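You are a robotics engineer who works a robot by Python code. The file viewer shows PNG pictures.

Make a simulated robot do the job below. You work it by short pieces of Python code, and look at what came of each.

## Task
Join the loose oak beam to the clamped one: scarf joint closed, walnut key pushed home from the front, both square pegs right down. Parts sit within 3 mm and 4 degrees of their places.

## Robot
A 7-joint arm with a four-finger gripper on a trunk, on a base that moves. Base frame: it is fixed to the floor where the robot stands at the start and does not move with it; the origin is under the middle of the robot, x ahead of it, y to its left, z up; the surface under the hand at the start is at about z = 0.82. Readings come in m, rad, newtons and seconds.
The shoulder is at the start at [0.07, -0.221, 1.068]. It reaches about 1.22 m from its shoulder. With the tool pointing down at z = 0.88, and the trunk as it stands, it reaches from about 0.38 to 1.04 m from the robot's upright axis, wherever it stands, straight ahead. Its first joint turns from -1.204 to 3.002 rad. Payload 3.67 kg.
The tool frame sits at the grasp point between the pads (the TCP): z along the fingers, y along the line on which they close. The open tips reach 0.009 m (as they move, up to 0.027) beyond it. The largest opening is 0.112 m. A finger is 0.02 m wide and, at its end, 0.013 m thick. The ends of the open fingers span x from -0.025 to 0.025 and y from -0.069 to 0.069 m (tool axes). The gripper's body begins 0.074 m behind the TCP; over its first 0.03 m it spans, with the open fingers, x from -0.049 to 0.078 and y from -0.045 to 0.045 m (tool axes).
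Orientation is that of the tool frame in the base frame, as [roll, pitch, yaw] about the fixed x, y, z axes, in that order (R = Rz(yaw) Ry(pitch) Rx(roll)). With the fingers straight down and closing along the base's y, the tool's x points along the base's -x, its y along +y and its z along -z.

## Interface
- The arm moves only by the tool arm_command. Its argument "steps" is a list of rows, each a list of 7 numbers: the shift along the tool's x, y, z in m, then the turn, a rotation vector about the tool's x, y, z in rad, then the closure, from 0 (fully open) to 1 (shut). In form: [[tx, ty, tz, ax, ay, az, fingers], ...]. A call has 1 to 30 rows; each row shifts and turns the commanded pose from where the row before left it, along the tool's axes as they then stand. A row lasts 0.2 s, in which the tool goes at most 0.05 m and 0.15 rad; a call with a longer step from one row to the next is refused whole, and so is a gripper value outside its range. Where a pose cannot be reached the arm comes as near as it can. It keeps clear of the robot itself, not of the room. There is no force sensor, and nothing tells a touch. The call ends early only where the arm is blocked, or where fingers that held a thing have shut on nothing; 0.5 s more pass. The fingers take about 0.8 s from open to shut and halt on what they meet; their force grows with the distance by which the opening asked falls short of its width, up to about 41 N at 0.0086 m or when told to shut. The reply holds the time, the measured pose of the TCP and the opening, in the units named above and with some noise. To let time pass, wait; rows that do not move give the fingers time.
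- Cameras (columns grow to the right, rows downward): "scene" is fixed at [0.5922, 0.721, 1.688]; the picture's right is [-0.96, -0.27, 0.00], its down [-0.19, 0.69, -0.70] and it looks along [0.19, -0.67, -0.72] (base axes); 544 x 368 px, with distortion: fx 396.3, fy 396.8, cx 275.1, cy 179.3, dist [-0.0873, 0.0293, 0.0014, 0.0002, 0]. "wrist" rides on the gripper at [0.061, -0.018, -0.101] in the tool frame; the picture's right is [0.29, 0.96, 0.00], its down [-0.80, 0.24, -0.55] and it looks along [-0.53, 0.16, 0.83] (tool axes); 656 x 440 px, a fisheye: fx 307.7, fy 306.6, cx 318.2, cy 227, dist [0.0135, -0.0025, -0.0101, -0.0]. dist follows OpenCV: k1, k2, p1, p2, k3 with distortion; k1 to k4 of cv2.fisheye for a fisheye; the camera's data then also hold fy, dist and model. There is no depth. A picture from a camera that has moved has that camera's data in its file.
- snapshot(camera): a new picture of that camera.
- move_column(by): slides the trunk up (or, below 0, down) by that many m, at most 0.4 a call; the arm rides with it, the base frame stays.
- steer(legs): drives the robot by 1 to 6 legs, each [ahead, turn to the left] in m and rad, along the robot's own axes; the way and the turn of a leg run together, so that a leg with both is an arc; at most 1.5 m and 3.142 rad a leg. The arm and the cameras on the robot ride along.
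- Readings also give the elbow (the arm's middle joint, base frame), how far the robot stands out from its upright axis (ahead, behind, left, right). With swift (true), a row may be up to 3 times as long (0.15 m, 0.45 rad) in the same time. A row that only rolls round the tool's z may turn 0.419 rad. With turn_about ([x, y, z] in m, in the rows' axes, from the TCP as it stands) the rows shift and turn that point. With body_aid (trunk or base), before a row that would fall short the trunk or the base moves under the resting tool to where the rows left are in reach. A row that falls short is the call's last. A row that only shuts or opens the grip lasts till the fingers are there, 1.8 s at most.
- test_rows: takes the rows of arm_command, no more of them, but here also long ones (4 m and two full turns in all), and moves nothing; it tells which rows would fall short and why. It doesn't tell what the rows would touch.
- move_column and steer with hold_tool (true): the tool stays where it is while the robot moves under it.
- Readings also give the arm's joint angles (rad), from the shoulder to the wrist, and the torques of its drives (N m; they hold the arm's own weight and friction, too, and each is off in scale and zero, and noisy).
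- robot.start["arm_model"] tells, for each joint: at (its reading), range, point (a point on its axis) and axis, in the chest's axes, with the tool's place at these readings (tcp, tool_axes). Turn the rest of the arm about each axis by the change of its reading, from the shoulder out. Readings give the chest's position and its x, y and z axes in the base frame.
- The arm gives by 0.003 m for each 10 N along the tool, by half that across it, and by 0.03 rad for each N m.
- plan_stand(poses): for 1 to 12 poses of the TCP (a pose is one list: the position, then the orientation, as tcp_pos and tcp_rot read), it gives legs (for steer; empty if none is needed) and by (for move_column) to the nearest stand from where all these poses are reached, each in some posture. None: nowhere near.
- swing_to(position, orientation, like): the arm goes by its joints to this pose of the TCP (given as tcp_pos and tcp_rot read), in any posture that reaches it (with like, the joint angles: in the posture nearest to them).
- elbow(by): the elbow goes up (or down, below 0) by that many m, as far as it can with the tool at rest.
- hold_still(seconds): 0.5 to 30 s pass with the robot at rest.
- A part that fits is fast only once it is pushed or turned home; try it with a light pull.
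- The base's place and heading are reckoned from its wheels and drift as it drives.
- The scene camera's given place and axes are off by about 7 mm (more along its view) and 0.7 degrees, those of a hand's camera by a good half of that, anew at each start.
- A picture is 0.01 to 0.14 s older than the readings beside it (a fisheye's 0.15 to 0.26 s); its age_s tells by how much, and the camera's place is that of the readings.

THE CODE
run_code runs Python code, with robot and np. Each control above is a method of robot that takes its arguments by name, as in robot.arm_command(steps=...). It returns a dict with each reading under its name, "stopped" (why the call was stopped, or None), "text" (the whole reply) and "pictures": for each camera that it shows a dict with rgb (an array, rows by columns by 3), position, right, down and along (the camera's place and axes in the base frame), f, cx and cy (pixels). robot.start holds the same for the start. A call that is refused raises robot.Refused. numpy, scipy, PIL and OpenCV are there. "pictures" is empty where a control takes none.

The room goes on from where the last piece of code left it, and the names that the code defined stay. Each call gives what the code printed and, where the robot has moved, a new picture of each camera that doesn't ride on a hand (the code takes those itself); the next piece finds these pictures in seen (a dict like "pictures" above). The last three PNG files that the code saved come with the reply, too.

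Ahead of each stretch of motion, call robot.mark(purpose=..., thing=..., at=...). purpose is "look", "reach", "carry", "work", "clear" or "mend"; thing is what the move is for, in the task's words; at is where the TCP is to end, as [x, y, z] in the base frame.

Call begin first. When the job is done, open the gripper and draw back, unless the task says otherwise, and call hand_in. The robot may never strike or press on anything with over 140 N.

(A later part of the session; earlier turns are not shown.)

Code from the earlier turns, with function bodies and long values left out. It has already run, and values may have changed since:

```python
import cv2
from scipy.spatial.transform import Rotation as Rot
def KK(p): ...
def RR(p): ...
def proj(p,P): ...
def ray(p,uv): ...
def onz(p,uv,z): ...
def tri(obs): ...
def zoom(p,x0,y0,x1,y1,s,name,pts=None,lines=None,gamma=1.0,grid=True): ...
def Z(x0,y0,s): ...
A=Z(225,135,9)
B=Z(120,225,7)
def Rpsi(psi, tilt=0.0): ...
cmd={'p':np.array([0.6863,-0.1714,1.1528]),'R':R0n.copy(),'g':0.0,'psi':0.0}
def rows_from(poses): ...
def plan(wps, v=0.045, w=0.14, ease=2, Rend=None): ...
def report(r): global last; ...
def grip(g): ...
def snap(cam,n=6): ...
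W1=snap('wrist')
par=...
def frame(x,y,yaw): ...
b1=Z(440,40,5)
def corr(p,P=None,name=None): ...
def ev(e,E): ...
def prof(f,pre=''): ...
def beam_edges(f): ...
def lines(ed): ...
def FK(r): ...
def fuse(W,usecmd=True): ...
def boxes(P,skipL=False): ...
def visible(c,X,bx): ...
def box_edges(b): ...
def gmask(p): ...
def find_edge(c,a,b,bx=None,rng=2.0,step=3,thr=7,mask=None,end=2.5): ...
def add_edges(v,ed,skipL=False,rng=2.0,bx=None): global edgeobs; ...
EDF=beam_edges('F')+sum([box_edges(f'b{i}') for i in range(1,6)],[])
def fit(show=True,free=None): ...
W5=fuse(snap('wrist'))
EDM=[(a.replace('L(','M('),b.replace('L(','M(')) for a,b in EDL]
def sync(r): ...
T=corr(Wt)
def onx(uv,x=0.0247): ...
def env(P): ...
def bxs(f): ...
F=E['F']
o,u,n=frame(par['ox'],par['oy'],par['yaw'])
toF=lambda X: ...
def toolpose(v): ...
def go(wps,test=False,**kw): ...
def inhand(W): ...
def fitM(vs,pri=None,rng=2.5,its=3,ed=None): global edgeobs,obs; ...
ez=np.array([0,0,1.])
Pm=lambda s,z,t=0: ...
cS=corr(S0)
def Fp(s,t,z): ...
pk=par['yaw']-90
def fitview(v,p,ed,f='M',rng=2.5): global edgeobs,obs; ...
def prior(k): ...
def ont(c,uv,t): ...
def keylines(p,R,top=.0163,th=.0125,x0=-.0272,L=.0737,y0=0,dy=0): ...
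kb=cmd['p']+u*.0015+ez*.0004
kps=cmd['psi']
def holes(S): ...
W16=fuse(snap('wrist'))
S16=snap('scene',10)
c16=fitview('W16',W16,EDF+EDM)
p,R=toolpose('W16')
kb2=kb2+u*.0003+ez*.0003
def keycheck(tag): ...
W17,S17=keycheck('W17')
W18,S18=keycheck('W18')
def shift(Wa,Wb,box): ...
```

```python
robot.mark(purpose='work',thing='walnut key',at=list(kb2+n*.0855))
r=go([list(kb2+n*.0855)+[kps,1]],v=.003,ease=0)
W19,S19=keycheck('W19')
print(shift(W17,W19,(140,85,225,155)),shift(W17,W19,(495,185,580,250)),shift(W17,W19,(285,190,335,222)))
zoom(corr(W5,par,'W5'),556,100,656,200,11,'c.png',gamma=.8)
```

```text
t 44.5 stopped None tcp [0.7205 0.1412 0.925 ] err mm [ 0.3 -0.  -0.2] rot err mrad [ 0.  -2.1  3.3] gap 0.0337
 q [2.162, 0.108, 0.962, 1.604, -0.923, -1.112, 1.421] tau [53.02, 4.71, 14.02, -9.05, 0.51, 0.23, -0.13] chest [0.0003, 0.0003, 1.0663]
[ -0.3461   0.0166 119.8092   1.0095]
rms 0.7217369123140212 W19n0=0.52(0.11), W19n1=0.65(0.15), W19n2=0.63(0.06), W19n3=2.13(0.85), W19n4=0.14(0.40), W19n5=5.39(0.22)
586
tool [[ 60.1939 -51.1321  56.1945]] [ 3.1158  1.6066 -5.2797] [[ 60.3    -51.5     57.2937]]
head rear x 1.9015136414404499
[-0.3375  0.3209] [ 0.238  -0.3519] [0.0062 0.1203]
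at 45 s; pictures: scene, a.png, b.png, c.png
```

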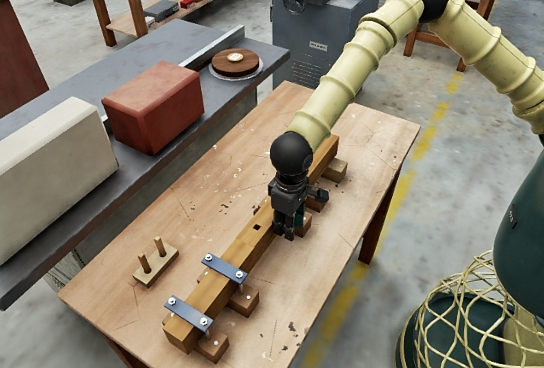

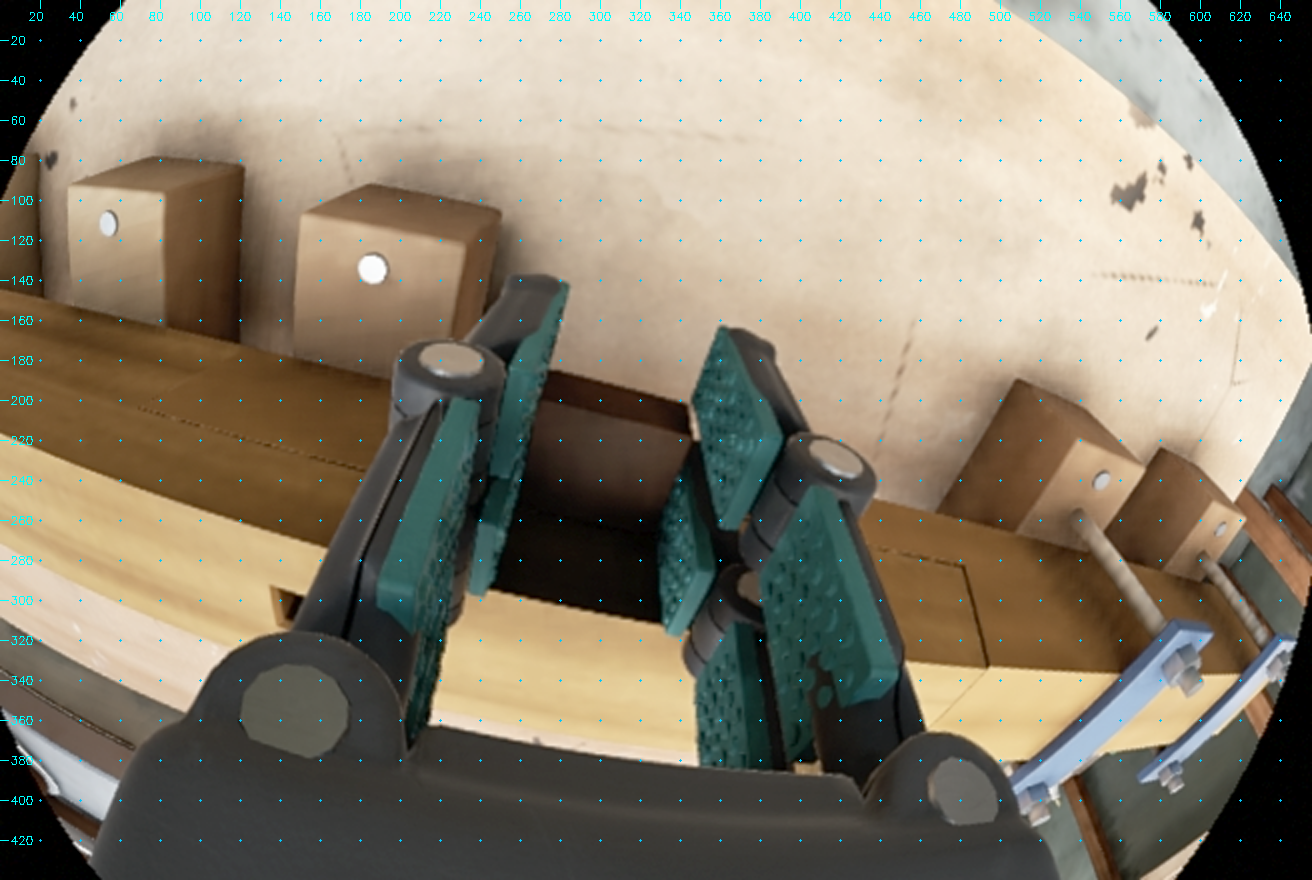

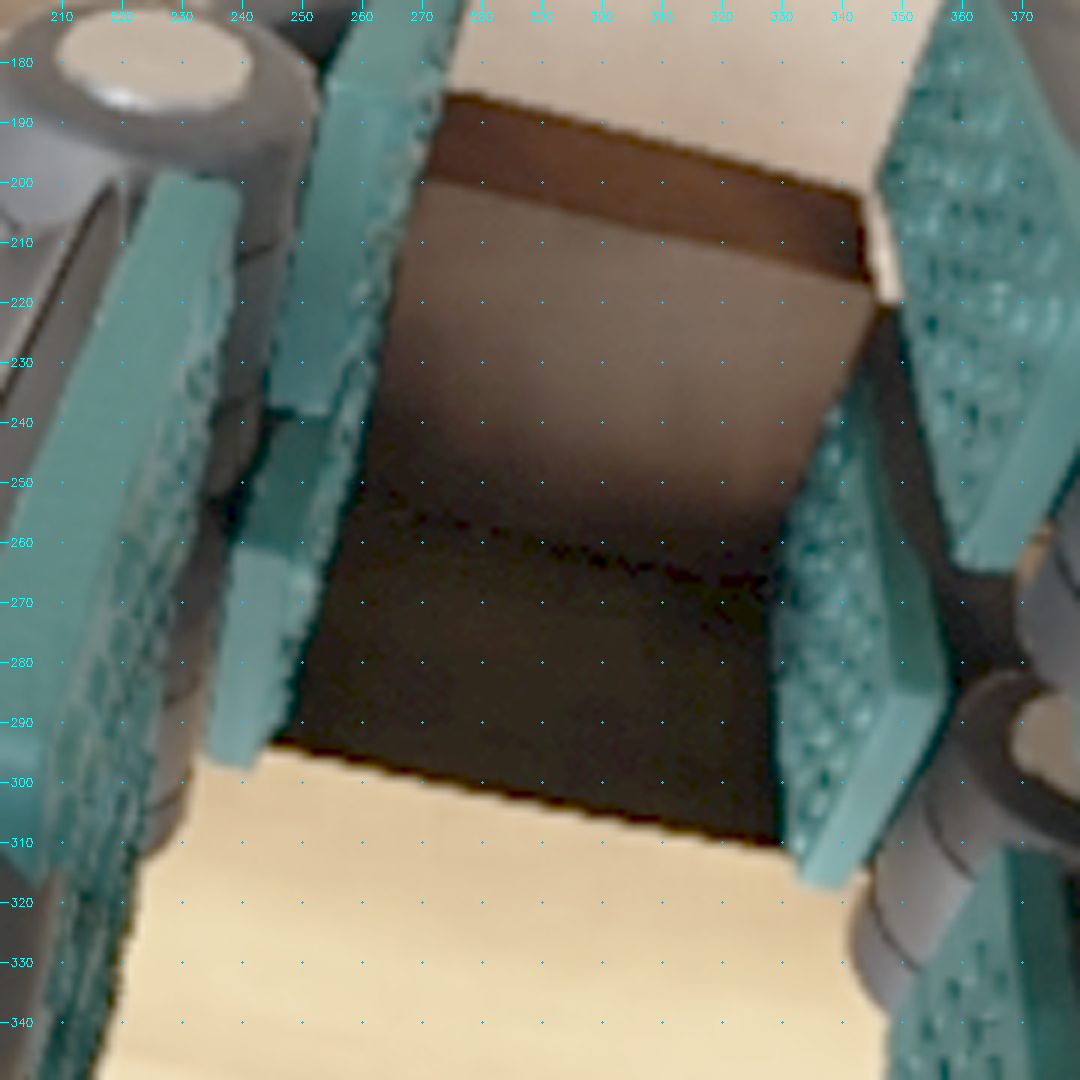

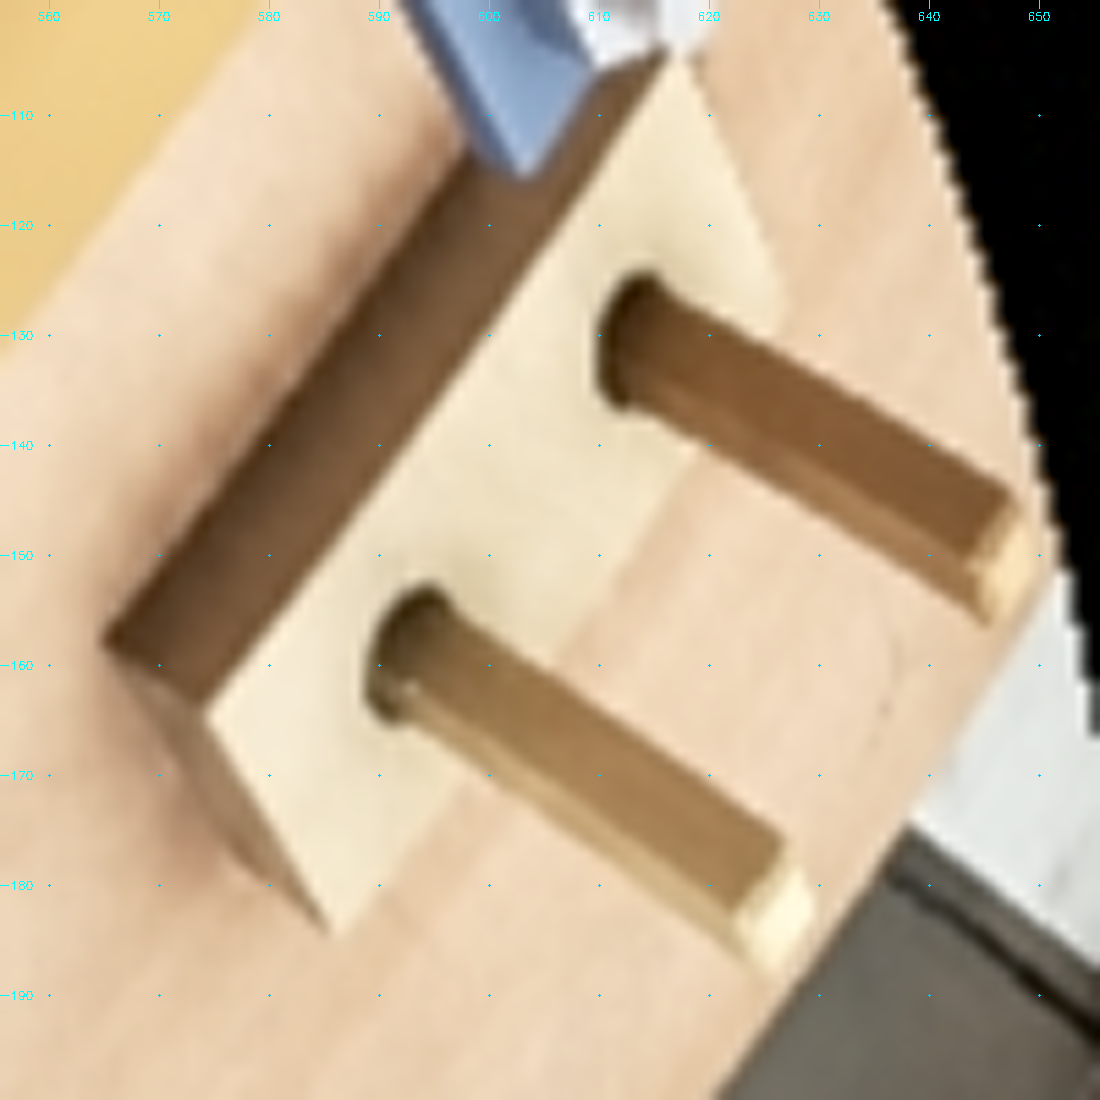

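```python
r=go([list(kb2+n*.0835)+[kps,1]],v=.003,ease=0)
W20,S20=keycheck('W20')
print(shift(W17,W20,(140,85,225,155)),shift(W17,W20,(495,185,580,250)),shift(W17,W20,(285,190,335,222)))
z5=Z(556,100,11);c5=corr(W5,par,'W5');c1_=corr(W1,par,'W1')
pA=tri([(c5,z5(772,908)),(cS,B(262,93))]);pB=tri([(c5,z5(1003,560)),(cS,B(148,213)),(c1_,b1(575,1260))])
print(pA,pB)
print(tri([(c5,z5(412,654)),(cS,B(300,203))]),tri([(c5,z5(635,340)),(cS,B(192,319))]))
print(tri([(c5,z5(205,712)),(cS,B(403,177))]),tri([(c5,z5(102,638)),(cS,B(415,206))]))
print(onz(c5,[z5(785,840),z5(730,920),z5(765,978),z5(817,903)],pA[0][2]),onz(c5,[z5(1013,493),z5(968,575),z5(992,630),z5(1037,550)],pB[0][2]))
```

```text
t 45.0 stopped None tcp [0.7187 0.1417 0.9263] err mm [ 0.5 -0.   1.1] rot err mrad [ 0.6 -0.2  4.3] gap 0.0337
 q [2.166, 0.108, 0.962, 1.609, -0.922, -1.11, 1.421] tau [51.66, 4.98, 14.41, -10.42, 0.54, 0.12, -0.16] chest [0.0002, 0.0005, 1.0663]
[  0.2955  -0.612  119.7458   0.5403]
rms 0.6918414134482554 W20n0=-0.20(0.11), W20n1=0.13(0.15), W20n2=1.26(0.06), W20n3=0.77(0.85), W20n4=-0.69(0.40), W20n5=5.28(0.22)
598
tool [[ 60.1633 -52.3181  56.1478]] [ 2.6439  0.8793 -3.5216] [[ 60.3    -53.5     57.2937]]
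head rear x 1.901642368171641
[-0.5343  2.0303] [-0.5836  1.066 ] [-0.0683  0.0664]
(array([1.0126, 0.2593, 0.9069]), [array([0.1, 0.3]), array([0. , 0.2])]) (array([1.0279, 0.3126, 0.9066]), [array([-0.1,  0.1]), array([-0.1, -0.2]), array([ 0.1, -0.4])])
(array([1.0132, 0.2596, 0.8407]), [array([0.1, 0.1]), array([0. , 0.1])]) (array([1.0286, 0.313 , 0.8399]), [array([-0., -0.]), array([-0., -0.])])
(array([0.9835, 0.2376, 0.839 ]), [array([-0.1, -0.2]), array([-0. , -0.1])]) (array([0.9821, 0.2377, 0.8201]), [array([0.1, 0.2]), array([0. , 0.1])])
[[1.0075 0.2664 0.9069]
 [1.0046 0.2549 0.9069]
 [1.0183 0.2531 0.9069]
 [1.0211 0.2641 0.9069]] [[1.0239 0.3196 0.9066]
 [1.0212 0.3073 0.9066]
 [1.0324 0.3056 0.9066]
 [1.0353 0.3179 0.9066]]
at 45 s; pictures: scene, a.png, b.png, c.png
```

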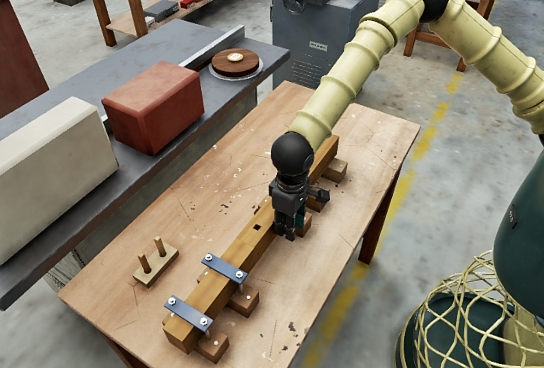

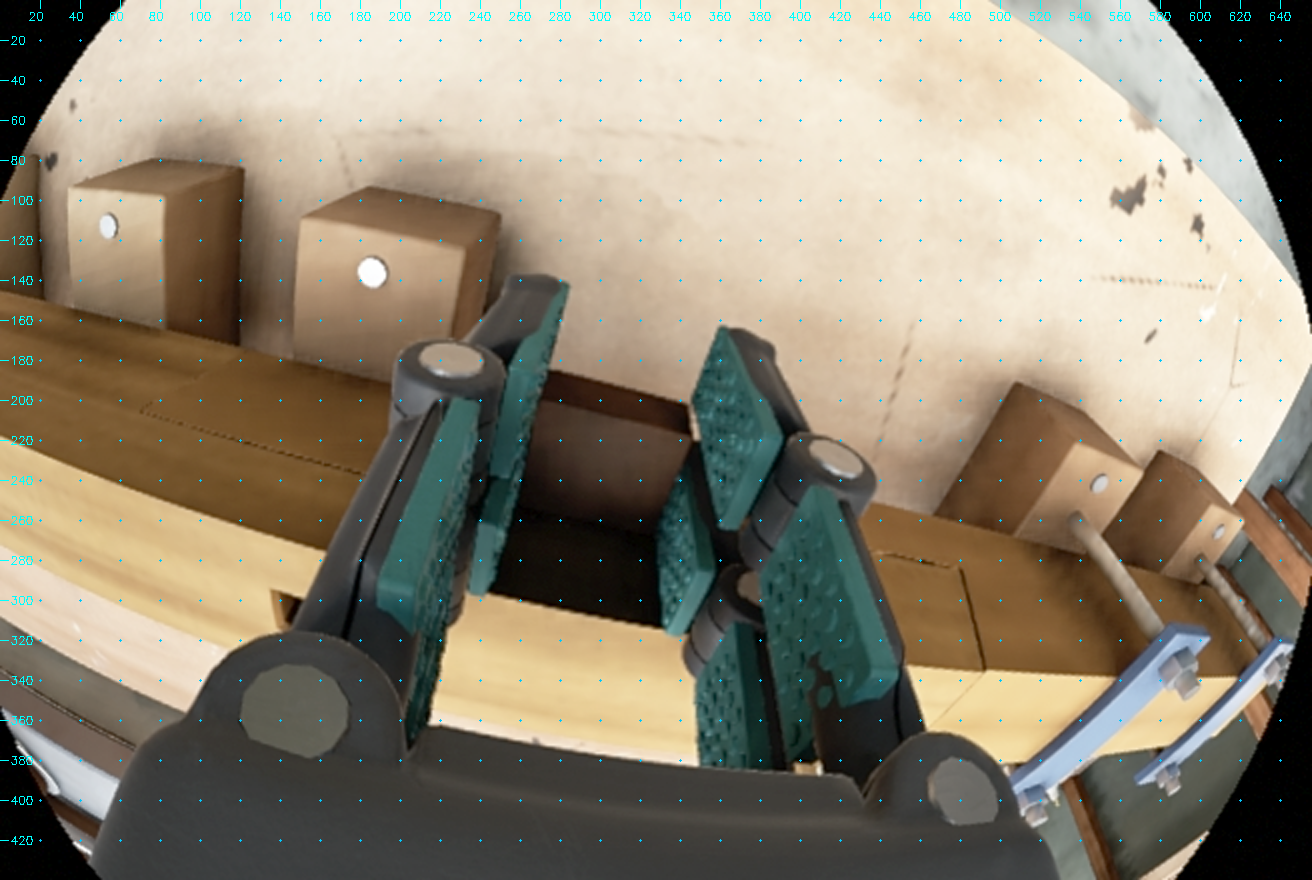

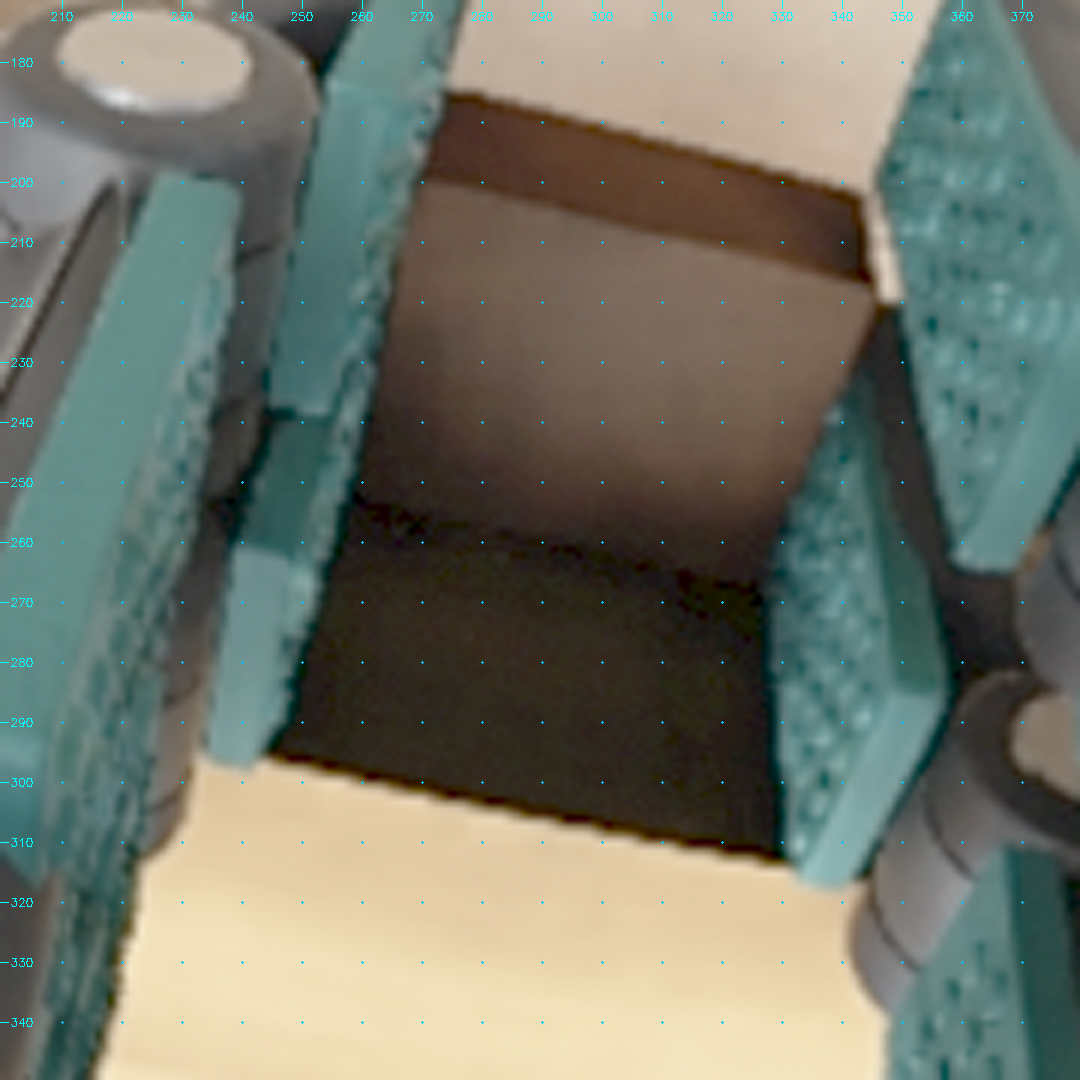

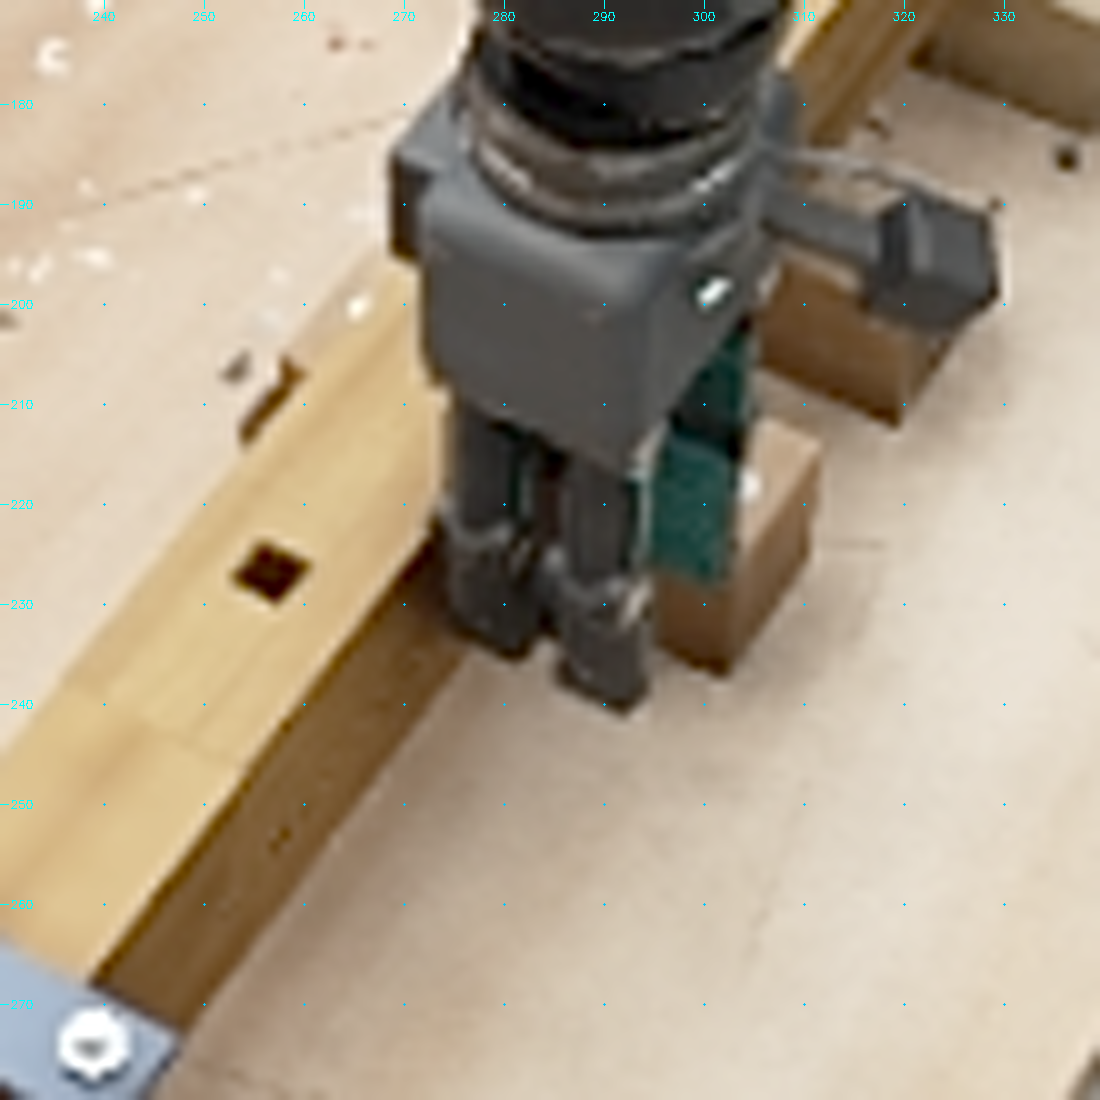

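```python
kb2=kb2-u*.0004
robot.mark(purpose='work',thing='walnut key',at=list(kb2+n*.0865))
r=go([list(kb2+n*.0975)+[kps,1]],v=.004,ease=0)
W21,S21=keycheck('W21')
print(shift(W17,W21,(140,85,225,155)),shift(W17,W21,(495,185,580,250)),shift(W17,W21,(285,190,335,222)))
```

```text
t 46.1 stopped None tcp [0.7213 0.1413 0.9251] err mm [-10.3   3.7  -0.1] rot err mrad [ 1.4 18.3 -0.7] gap 0.0337
 q [2.147, 0.113, 0.97, 1.587, -0.916, -1.131, 1.41] tau [56.46, 15.79, 7.58, -24.41, -5.19, 2.06, -0.37] chest [-0.0018, -0.0, 1.0682]
[  0.8512  -0.0145 119.8379   1.2729]
rms 0.6844894990251957 W21n0=0.02(0.10), W21n1=-1.24(0.14), W21n2=0.56(0.05), W21n3=-5.48(0.82), W21n4=2.10(0.38), W21n5=2.93(0.20)
582
tool [[ 60.2824 -50.7325  56.4859]] [ 4.8031 11.9374 -5.7574] [[ 59.9    -39.5     57.2937]]
head rear x 1.9021053404880417
[-0.0047  0.6415] [-0.0292 -0.271 ] [-0.193   0.0464]
at 46 s; pictures: scene, a.png, b.png, c.png
```

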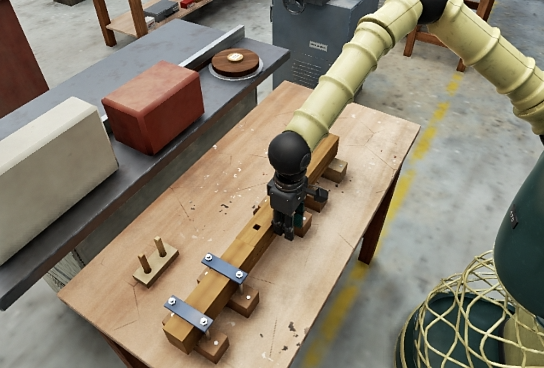

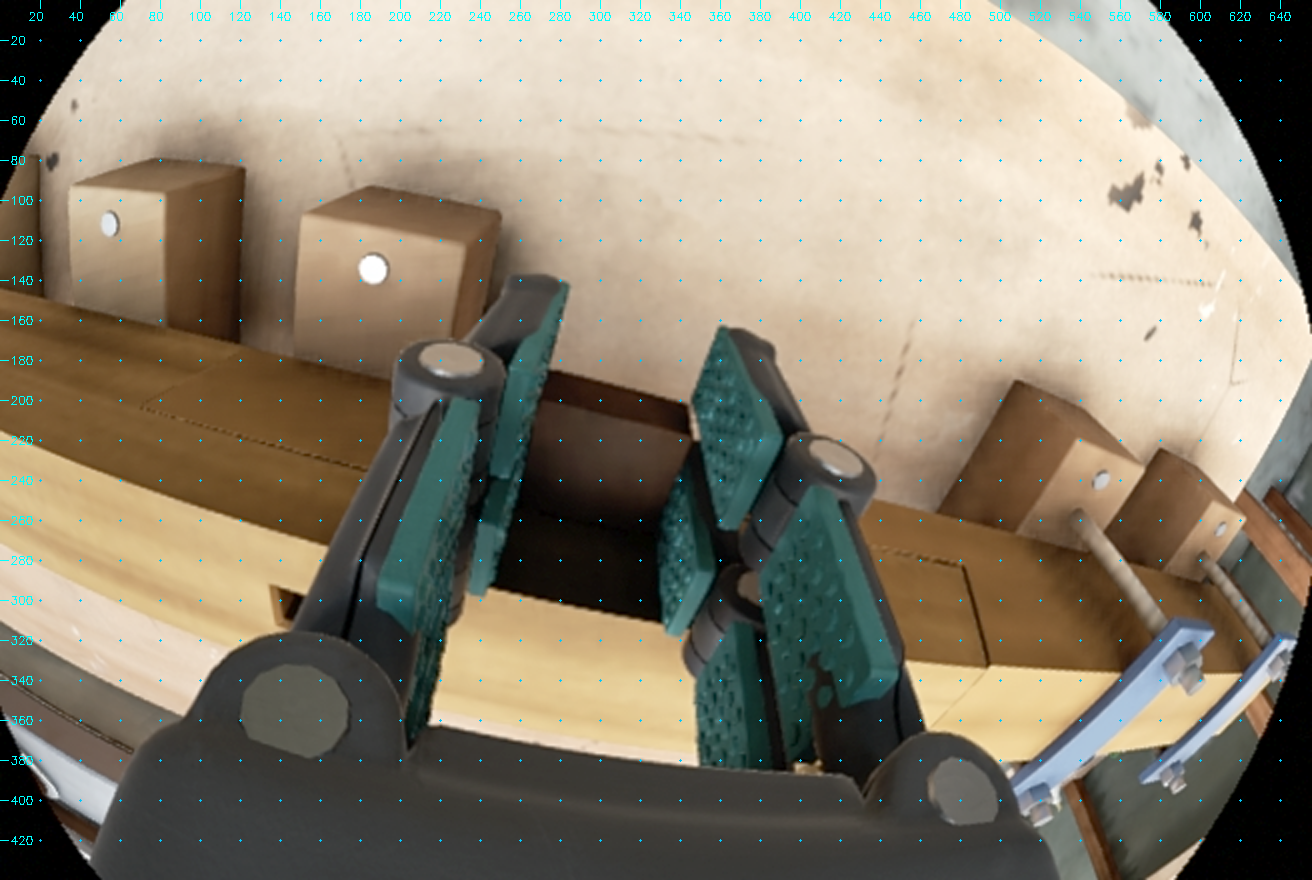

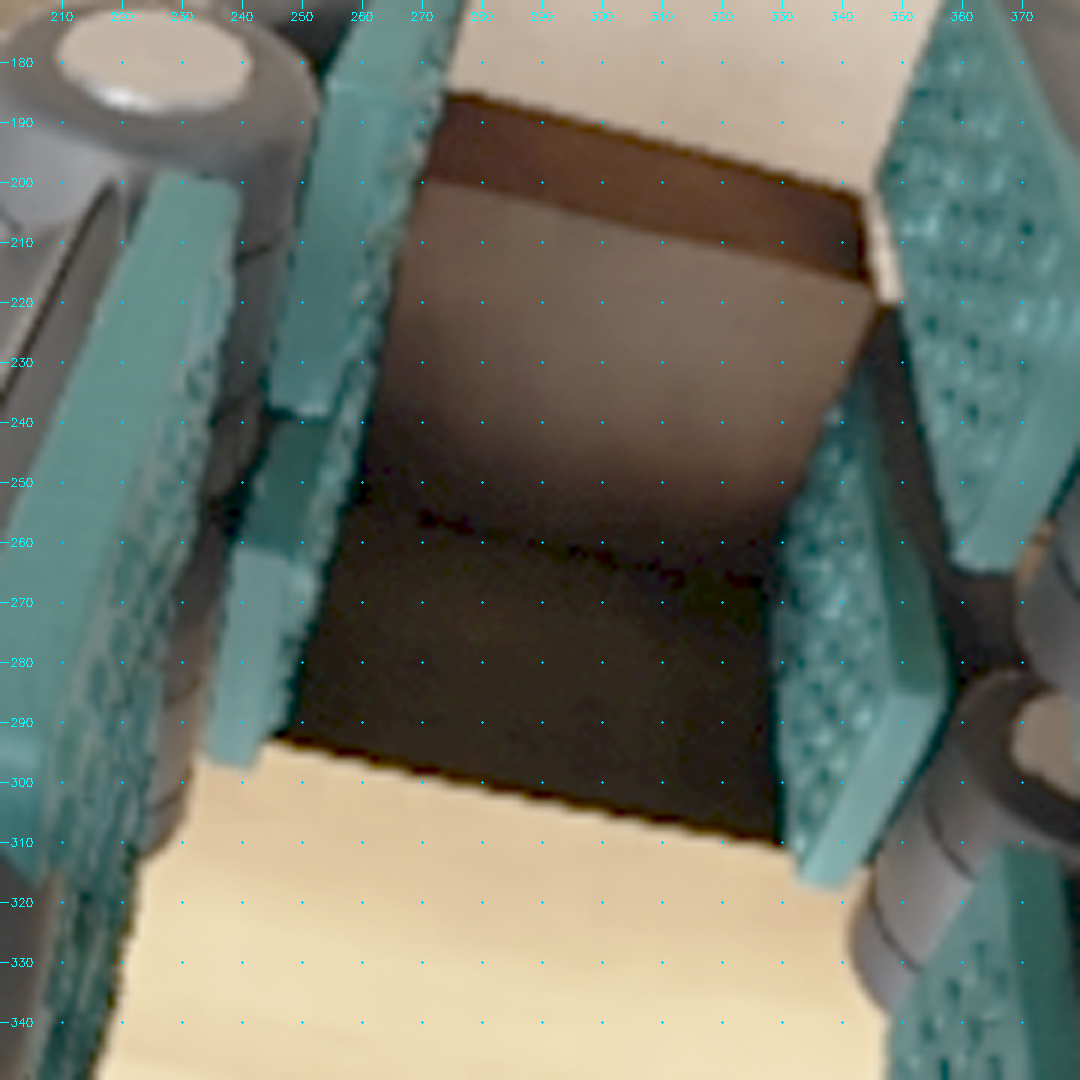

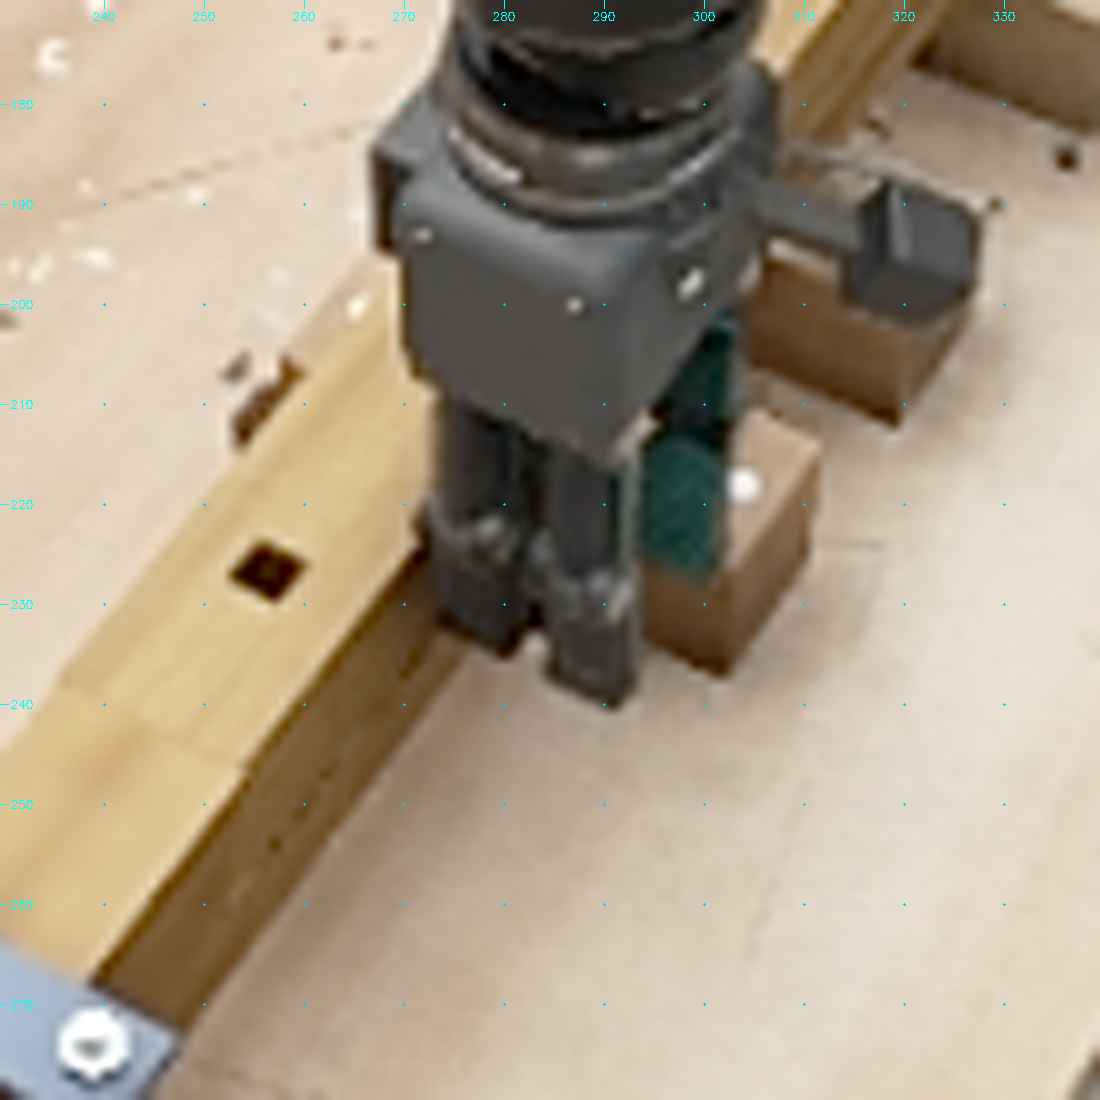

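```python
def pose(p,psi): return [*map(float,p),*map(float,Rot.from_matrix(Rpsi(psi)).as_euler('xyz'))]
PA,PB=pA[0],pB[0]
for ex in(0.015,0.05):
    ps_=[pose([*(P+n*ex)[:2],z],pk) for P in(PA,PB) for z in(.915,1.02)]+[pose(Fp(s,.015,z),pk) for s in(0,.12) for z in(.965,1.05)]
    print(robot.plan_stand(poses=ps_)['text'])
print(toF(onz(cS,[A(1349,690),A(1010,1300)],par['zt'])),toF([0,0,0]))
print(onz(cS,[[366,263]],0.0), onz(cS,[[420,125],[284,82]],par['zt']))
print(last['text'])
for ah,tu in((.08,.3),(.1,.25),(.06,.4),(.0,.6)):
    x=ah*np.sin(tu)/tu;y=ah*(1-np.cos(tu))/tu; sh=np.array([x+.07*np.cos(tu)+.221*np.sin(tu),y+.07*np.sin(tu)-.221*np.cos(tu)])
    print(ah,tu,[np.linalg.norm((P+n*.015)[:2]-sh) for P in(PA,PB,F(0,0,0))])
```

```text
legs: [[0.0, 0.464], [0.3354, 0.0], [0.0, -0.464]]
by: 0.0
legs: [[0.0, 0.464], [0.3354, 0.0], [0.0, -0.464]]
by: 0.0
[[-0.1714 -0.2009 -0.0494]
 [ 0.0781 -0.2004 -0.0494]] [[-0.2675 -0.7081 -0.8679]]
[[ 0.4439 -0.4213 -0.    ]] [[ 0.396  -0.4834  0.8185]
 [ 0.9283 -0.6167  0.8185]]
t: 46.1
tcp_pos: [0.7213, 0.1413, 0.9251]
tcp_rot: [-3.138, -0.018, 2.868]
finger_gap: 0.0337
joint angles: [2.147, 0.113, 0.97, 1.587, -0.916, -1.131, 1.41]
joint torques: [56.46, 15.79, 7.58, -24.41, -5.19, 2.06, -0.37]
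elbow: [0.5152, -0.25, 1.3377]
joints allow a turn about the tool's z of: [2.094, -4.538]
trunk travel left (down, up): [-0.515, 0.325]
robot x, y, heading: [-0.0011, 0.0009, -0.003]
stands out: [0.786, 0.28, 0.3, 0.335]
chest position: [-0.0018, -0.0, 1.0682]
chest axes: [[1.0, 0.0007, 0.0018], [-0.0007, 1.0, -0.0001], [-0.0018, 0.0001, 1.0]]
0.08 0.3 [np.float64(0.9242518770553554), np.float64(0.963589193501325), np.float64(0.6082802827077661)]
0.1 0.25 [np.float64(0.9178034312259602), np.float64(0.9575632750199512), np.float64(0.6011054578094973)]
0.06 0.4 [np.float64(0.9195418843020344), np.float64(0.95832304767293), np.float64(0.6046598072007925)]
0.0 0.6 [np.float64(0.9336908946800561), np.float64(0.9711406753801222), np.float64(0.6215893097005265)]
at 46 s; pictures: scene
```

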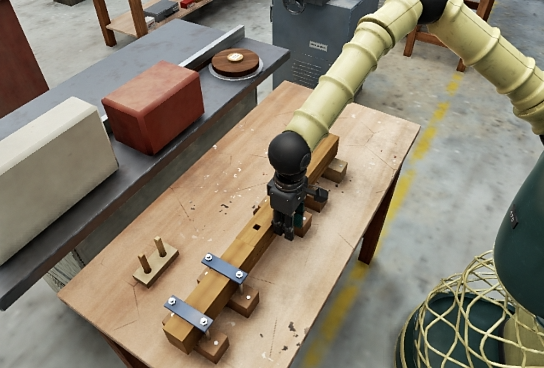

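```python
up=kb2+n*.075; up[2]=1.03
robot.mark(purpose='clear',thing='walnut key',at=list(up))
r=go([list(kb2+n*.0868)+[kps,1]],v=.006,ease=0)
r=grip(.53)
r=go([list(kb2+n*.079+ez*.012)+[kps,.53],list(up)+[kps,.53]],v=.035,ease=2)
W22=fuse(snap('wrist')); S22=snap('scene',12)
print(holes(S22))
fitM({'S22':S22,'W22':W22},pri={'mrs':(0,.001),'mrt':(0,.001),'mz':(0,.0003)})
c22=corr(W22,par,'W22')
zoom(c22,0,0,656,440,2,'a.png',gamma=.7)
zoom(c22,220,130,400,310,6,'b.png',gamma=.6)
zoom(corr(S22),215,120,365,280,8,'c.png',gamma=.7)
```

```text
t 46.7 stopped None tcp [0.7208 0.1411 0.9248] err mm [-0.5  0.6 -0.4] rot err mrad [4.1 5.1 2.3] gap 0.0337
 q [2.157, 0.112, 0.965, 1.6, -0.925, -1.115, 1.417] tau [51.64, 7.12, 12.07, -11.84, 0.15, -0.26, -0.16] chest [-0.0005, 0.0002, 1.0677]
t 47.4 stopped None tcp [0.7201 0.1411 0.9253] err mm [-1.2  0.6  0.1] rot err mrad [3.6 3.2 4.3] gap 0.053
 q [2.159, 0.113, 0.965, 1.602, -0.925, -1.114, 1.415] tau [51.3, 5.17, 12.86, -9.79, 0.56, 0.24, -0.07] chest [-0.0005, 0.0001, 1.0677]
t 49.4 stopped None tcp [0.7089 0.1438 1.0307] err mm [-1.   0.2  0.7] rot err mrad [2.3 2.5 6.3] gap 0.053
 q [2.257, 0.14, 1.04, 1.573, -0.846, -1.246, 1.389] tau [49.88, 5.9, 13.24, -11.46, 0.49, 0.14, -0.1] chest [-0.0005, 0.0, 1.0673]
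[ -1.4922   3.6674 119.8133   1.1547]
rms 0.465497087060891 ms=-0.49(0.55), mt=-0.13(0.21), mz=0.42(0.36), mrs=-0.24(0.98), mrt=-0.34(0.91), mrz=-6.30(0.81), W22n0=0.59(0.21), W22n1=-0.08(0.31), W22n2=-0.13(0.13), W22n3=-0.22(1.13), W22n4=2.53(0.51), W22n5=2.84(0.29)
[212, 553]
holes [[ 119.5014    1.178    70.478 ]
 [  -0.4962    0.4223   70.5182]
 [-280.4906   -1.3409   70.6122]]
at 49 s; pictures: scene, a.png, b.png, c.png
```

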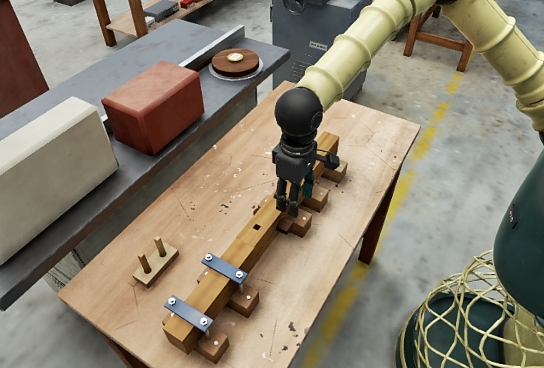

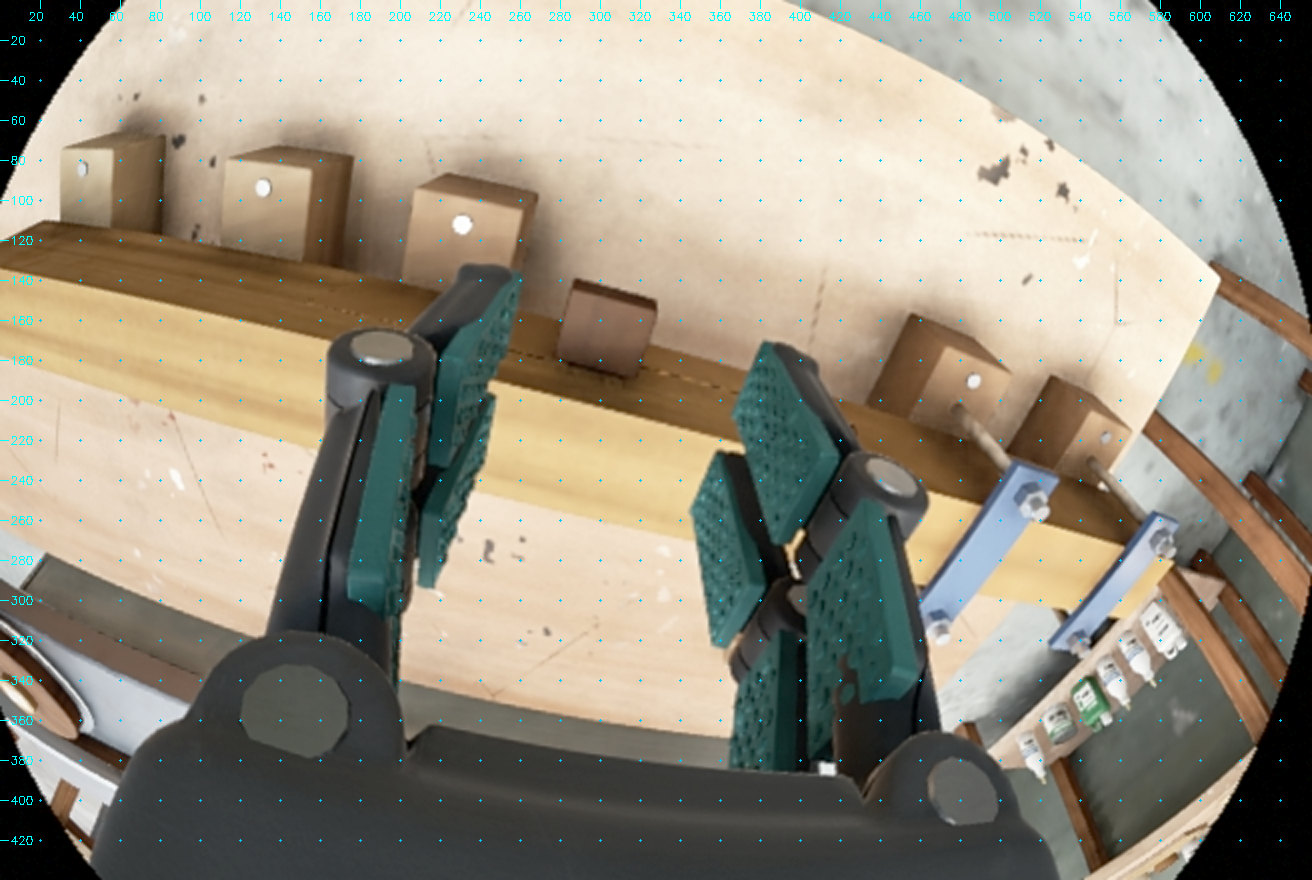

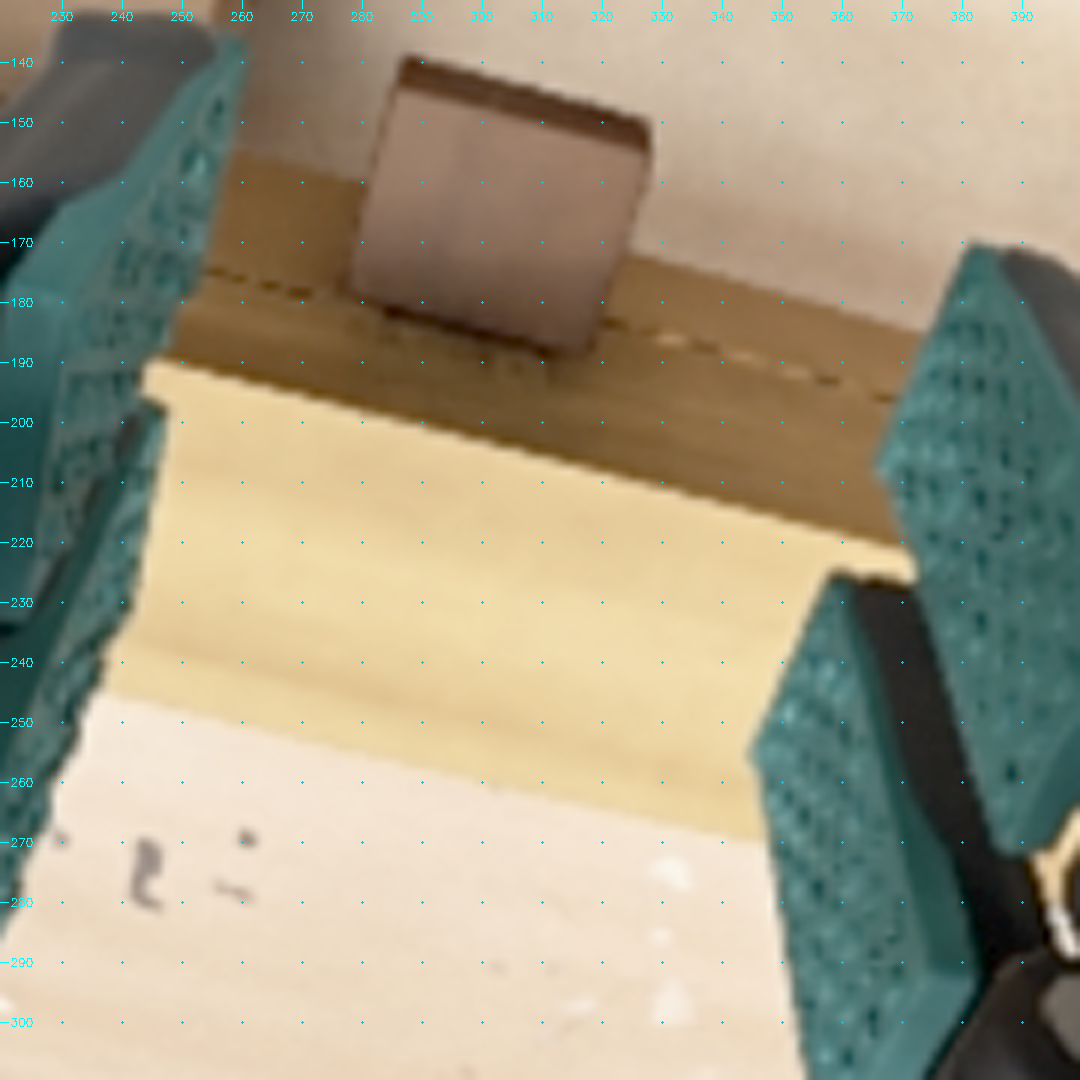

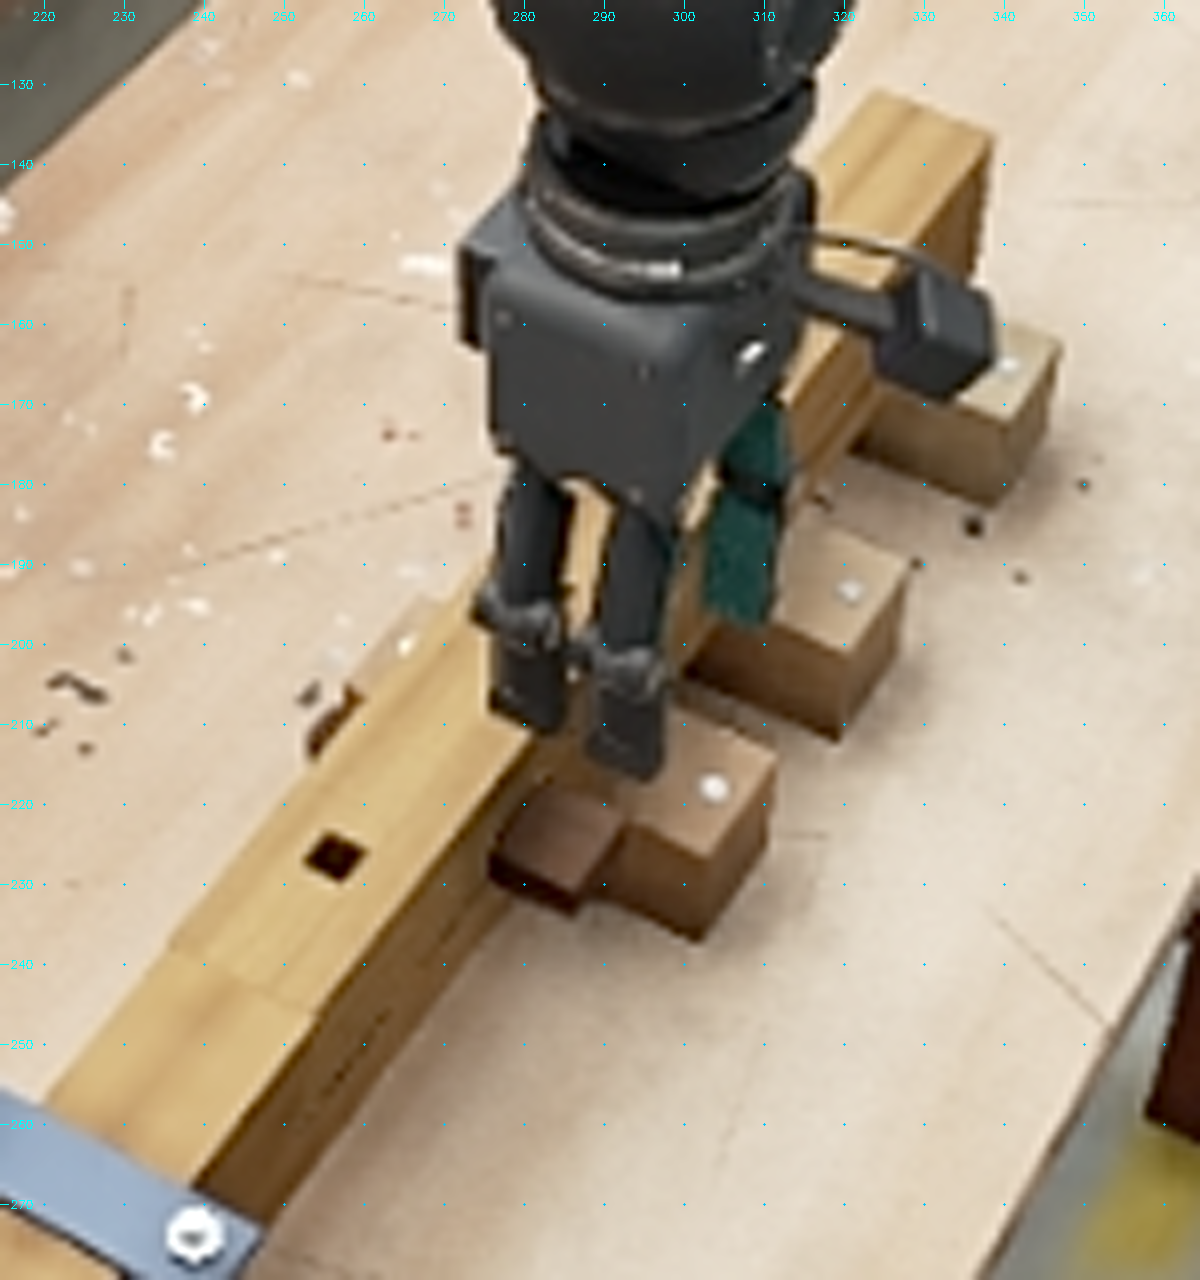

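```python
robot.mark(purpose='reach',thing='square peg',at=[*(PA+n*.015)[:2],.917])
r0=last
r=robot.steer(legs=[[0.16,0.2]]); print(r['text'])
b0,b1_=np.array(r0['robot x, y, heading']),np.array(r['robot x, y, heading'])
Rz=Rot.from_euler('z',b1_[2]-b0[2]).as_matrix()
cmd['p']=Rz@(cmd['p']-[b0[0],b0[1],0])+[b1_[0],b1_[1],0]; cmd['R']=Rz@cmd['R']; cmd['psi']+=np.degrees(b1_[2]-b0[2])
report(r)
W23=fuse(snap('wrist'),False)
zoom(corr(W23),0,0,656,440,2,'a.png',gamma=.7,lines=lines(EDF+EDM),pts=[PA,PB])
```

```text
t: 51.1
tcp_pos: [0.8254, 0.2995, 1.0282]
tcp_rot: [3.14, 0.0, 3.076]
finger_gap: 0.053
joint angles: [2.258, 0.138, 1.038, 1.576, -0.848, -1.243, 1.391]
joint torques: [50.02, 6.14, 14.17, -11.29, 0.66, 0.0, -0.08]
elbow: [0.6856, -0.1448, 1.3831]
trunk travel left (down, up): [-0.515, 0.325]
robot x, y, heading: [0.1597, 0.0178, 0.202]
stands out: [0.769, 0.28, 0.3, 0.347]
chest position: [0.1595, 0.0157, 1.0665]
chest axes: [[0.9797, 0.2007, -0.0013], [-0.2007, 0.9797, -0.0001], [0.0012, 0.0004, 1.0]]
t 51.1 stopped None tcp [0.8254 0.2995 1.0282] err mm [-1.2 -2.7 -1.8] rot err mrad [ 1.6 -0.1  2.3] gap 0.053
 q [2.258, 0.138, 1.038, 1.576, -0.848, -1.243, 1.391] tau [50.02, 6.14, 14.17, -11.29, 0.66, 0.0, -0.08] chest [0.1595, 0.0157, 1.0665]
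at 51 s; pictures: scene, a.png
```

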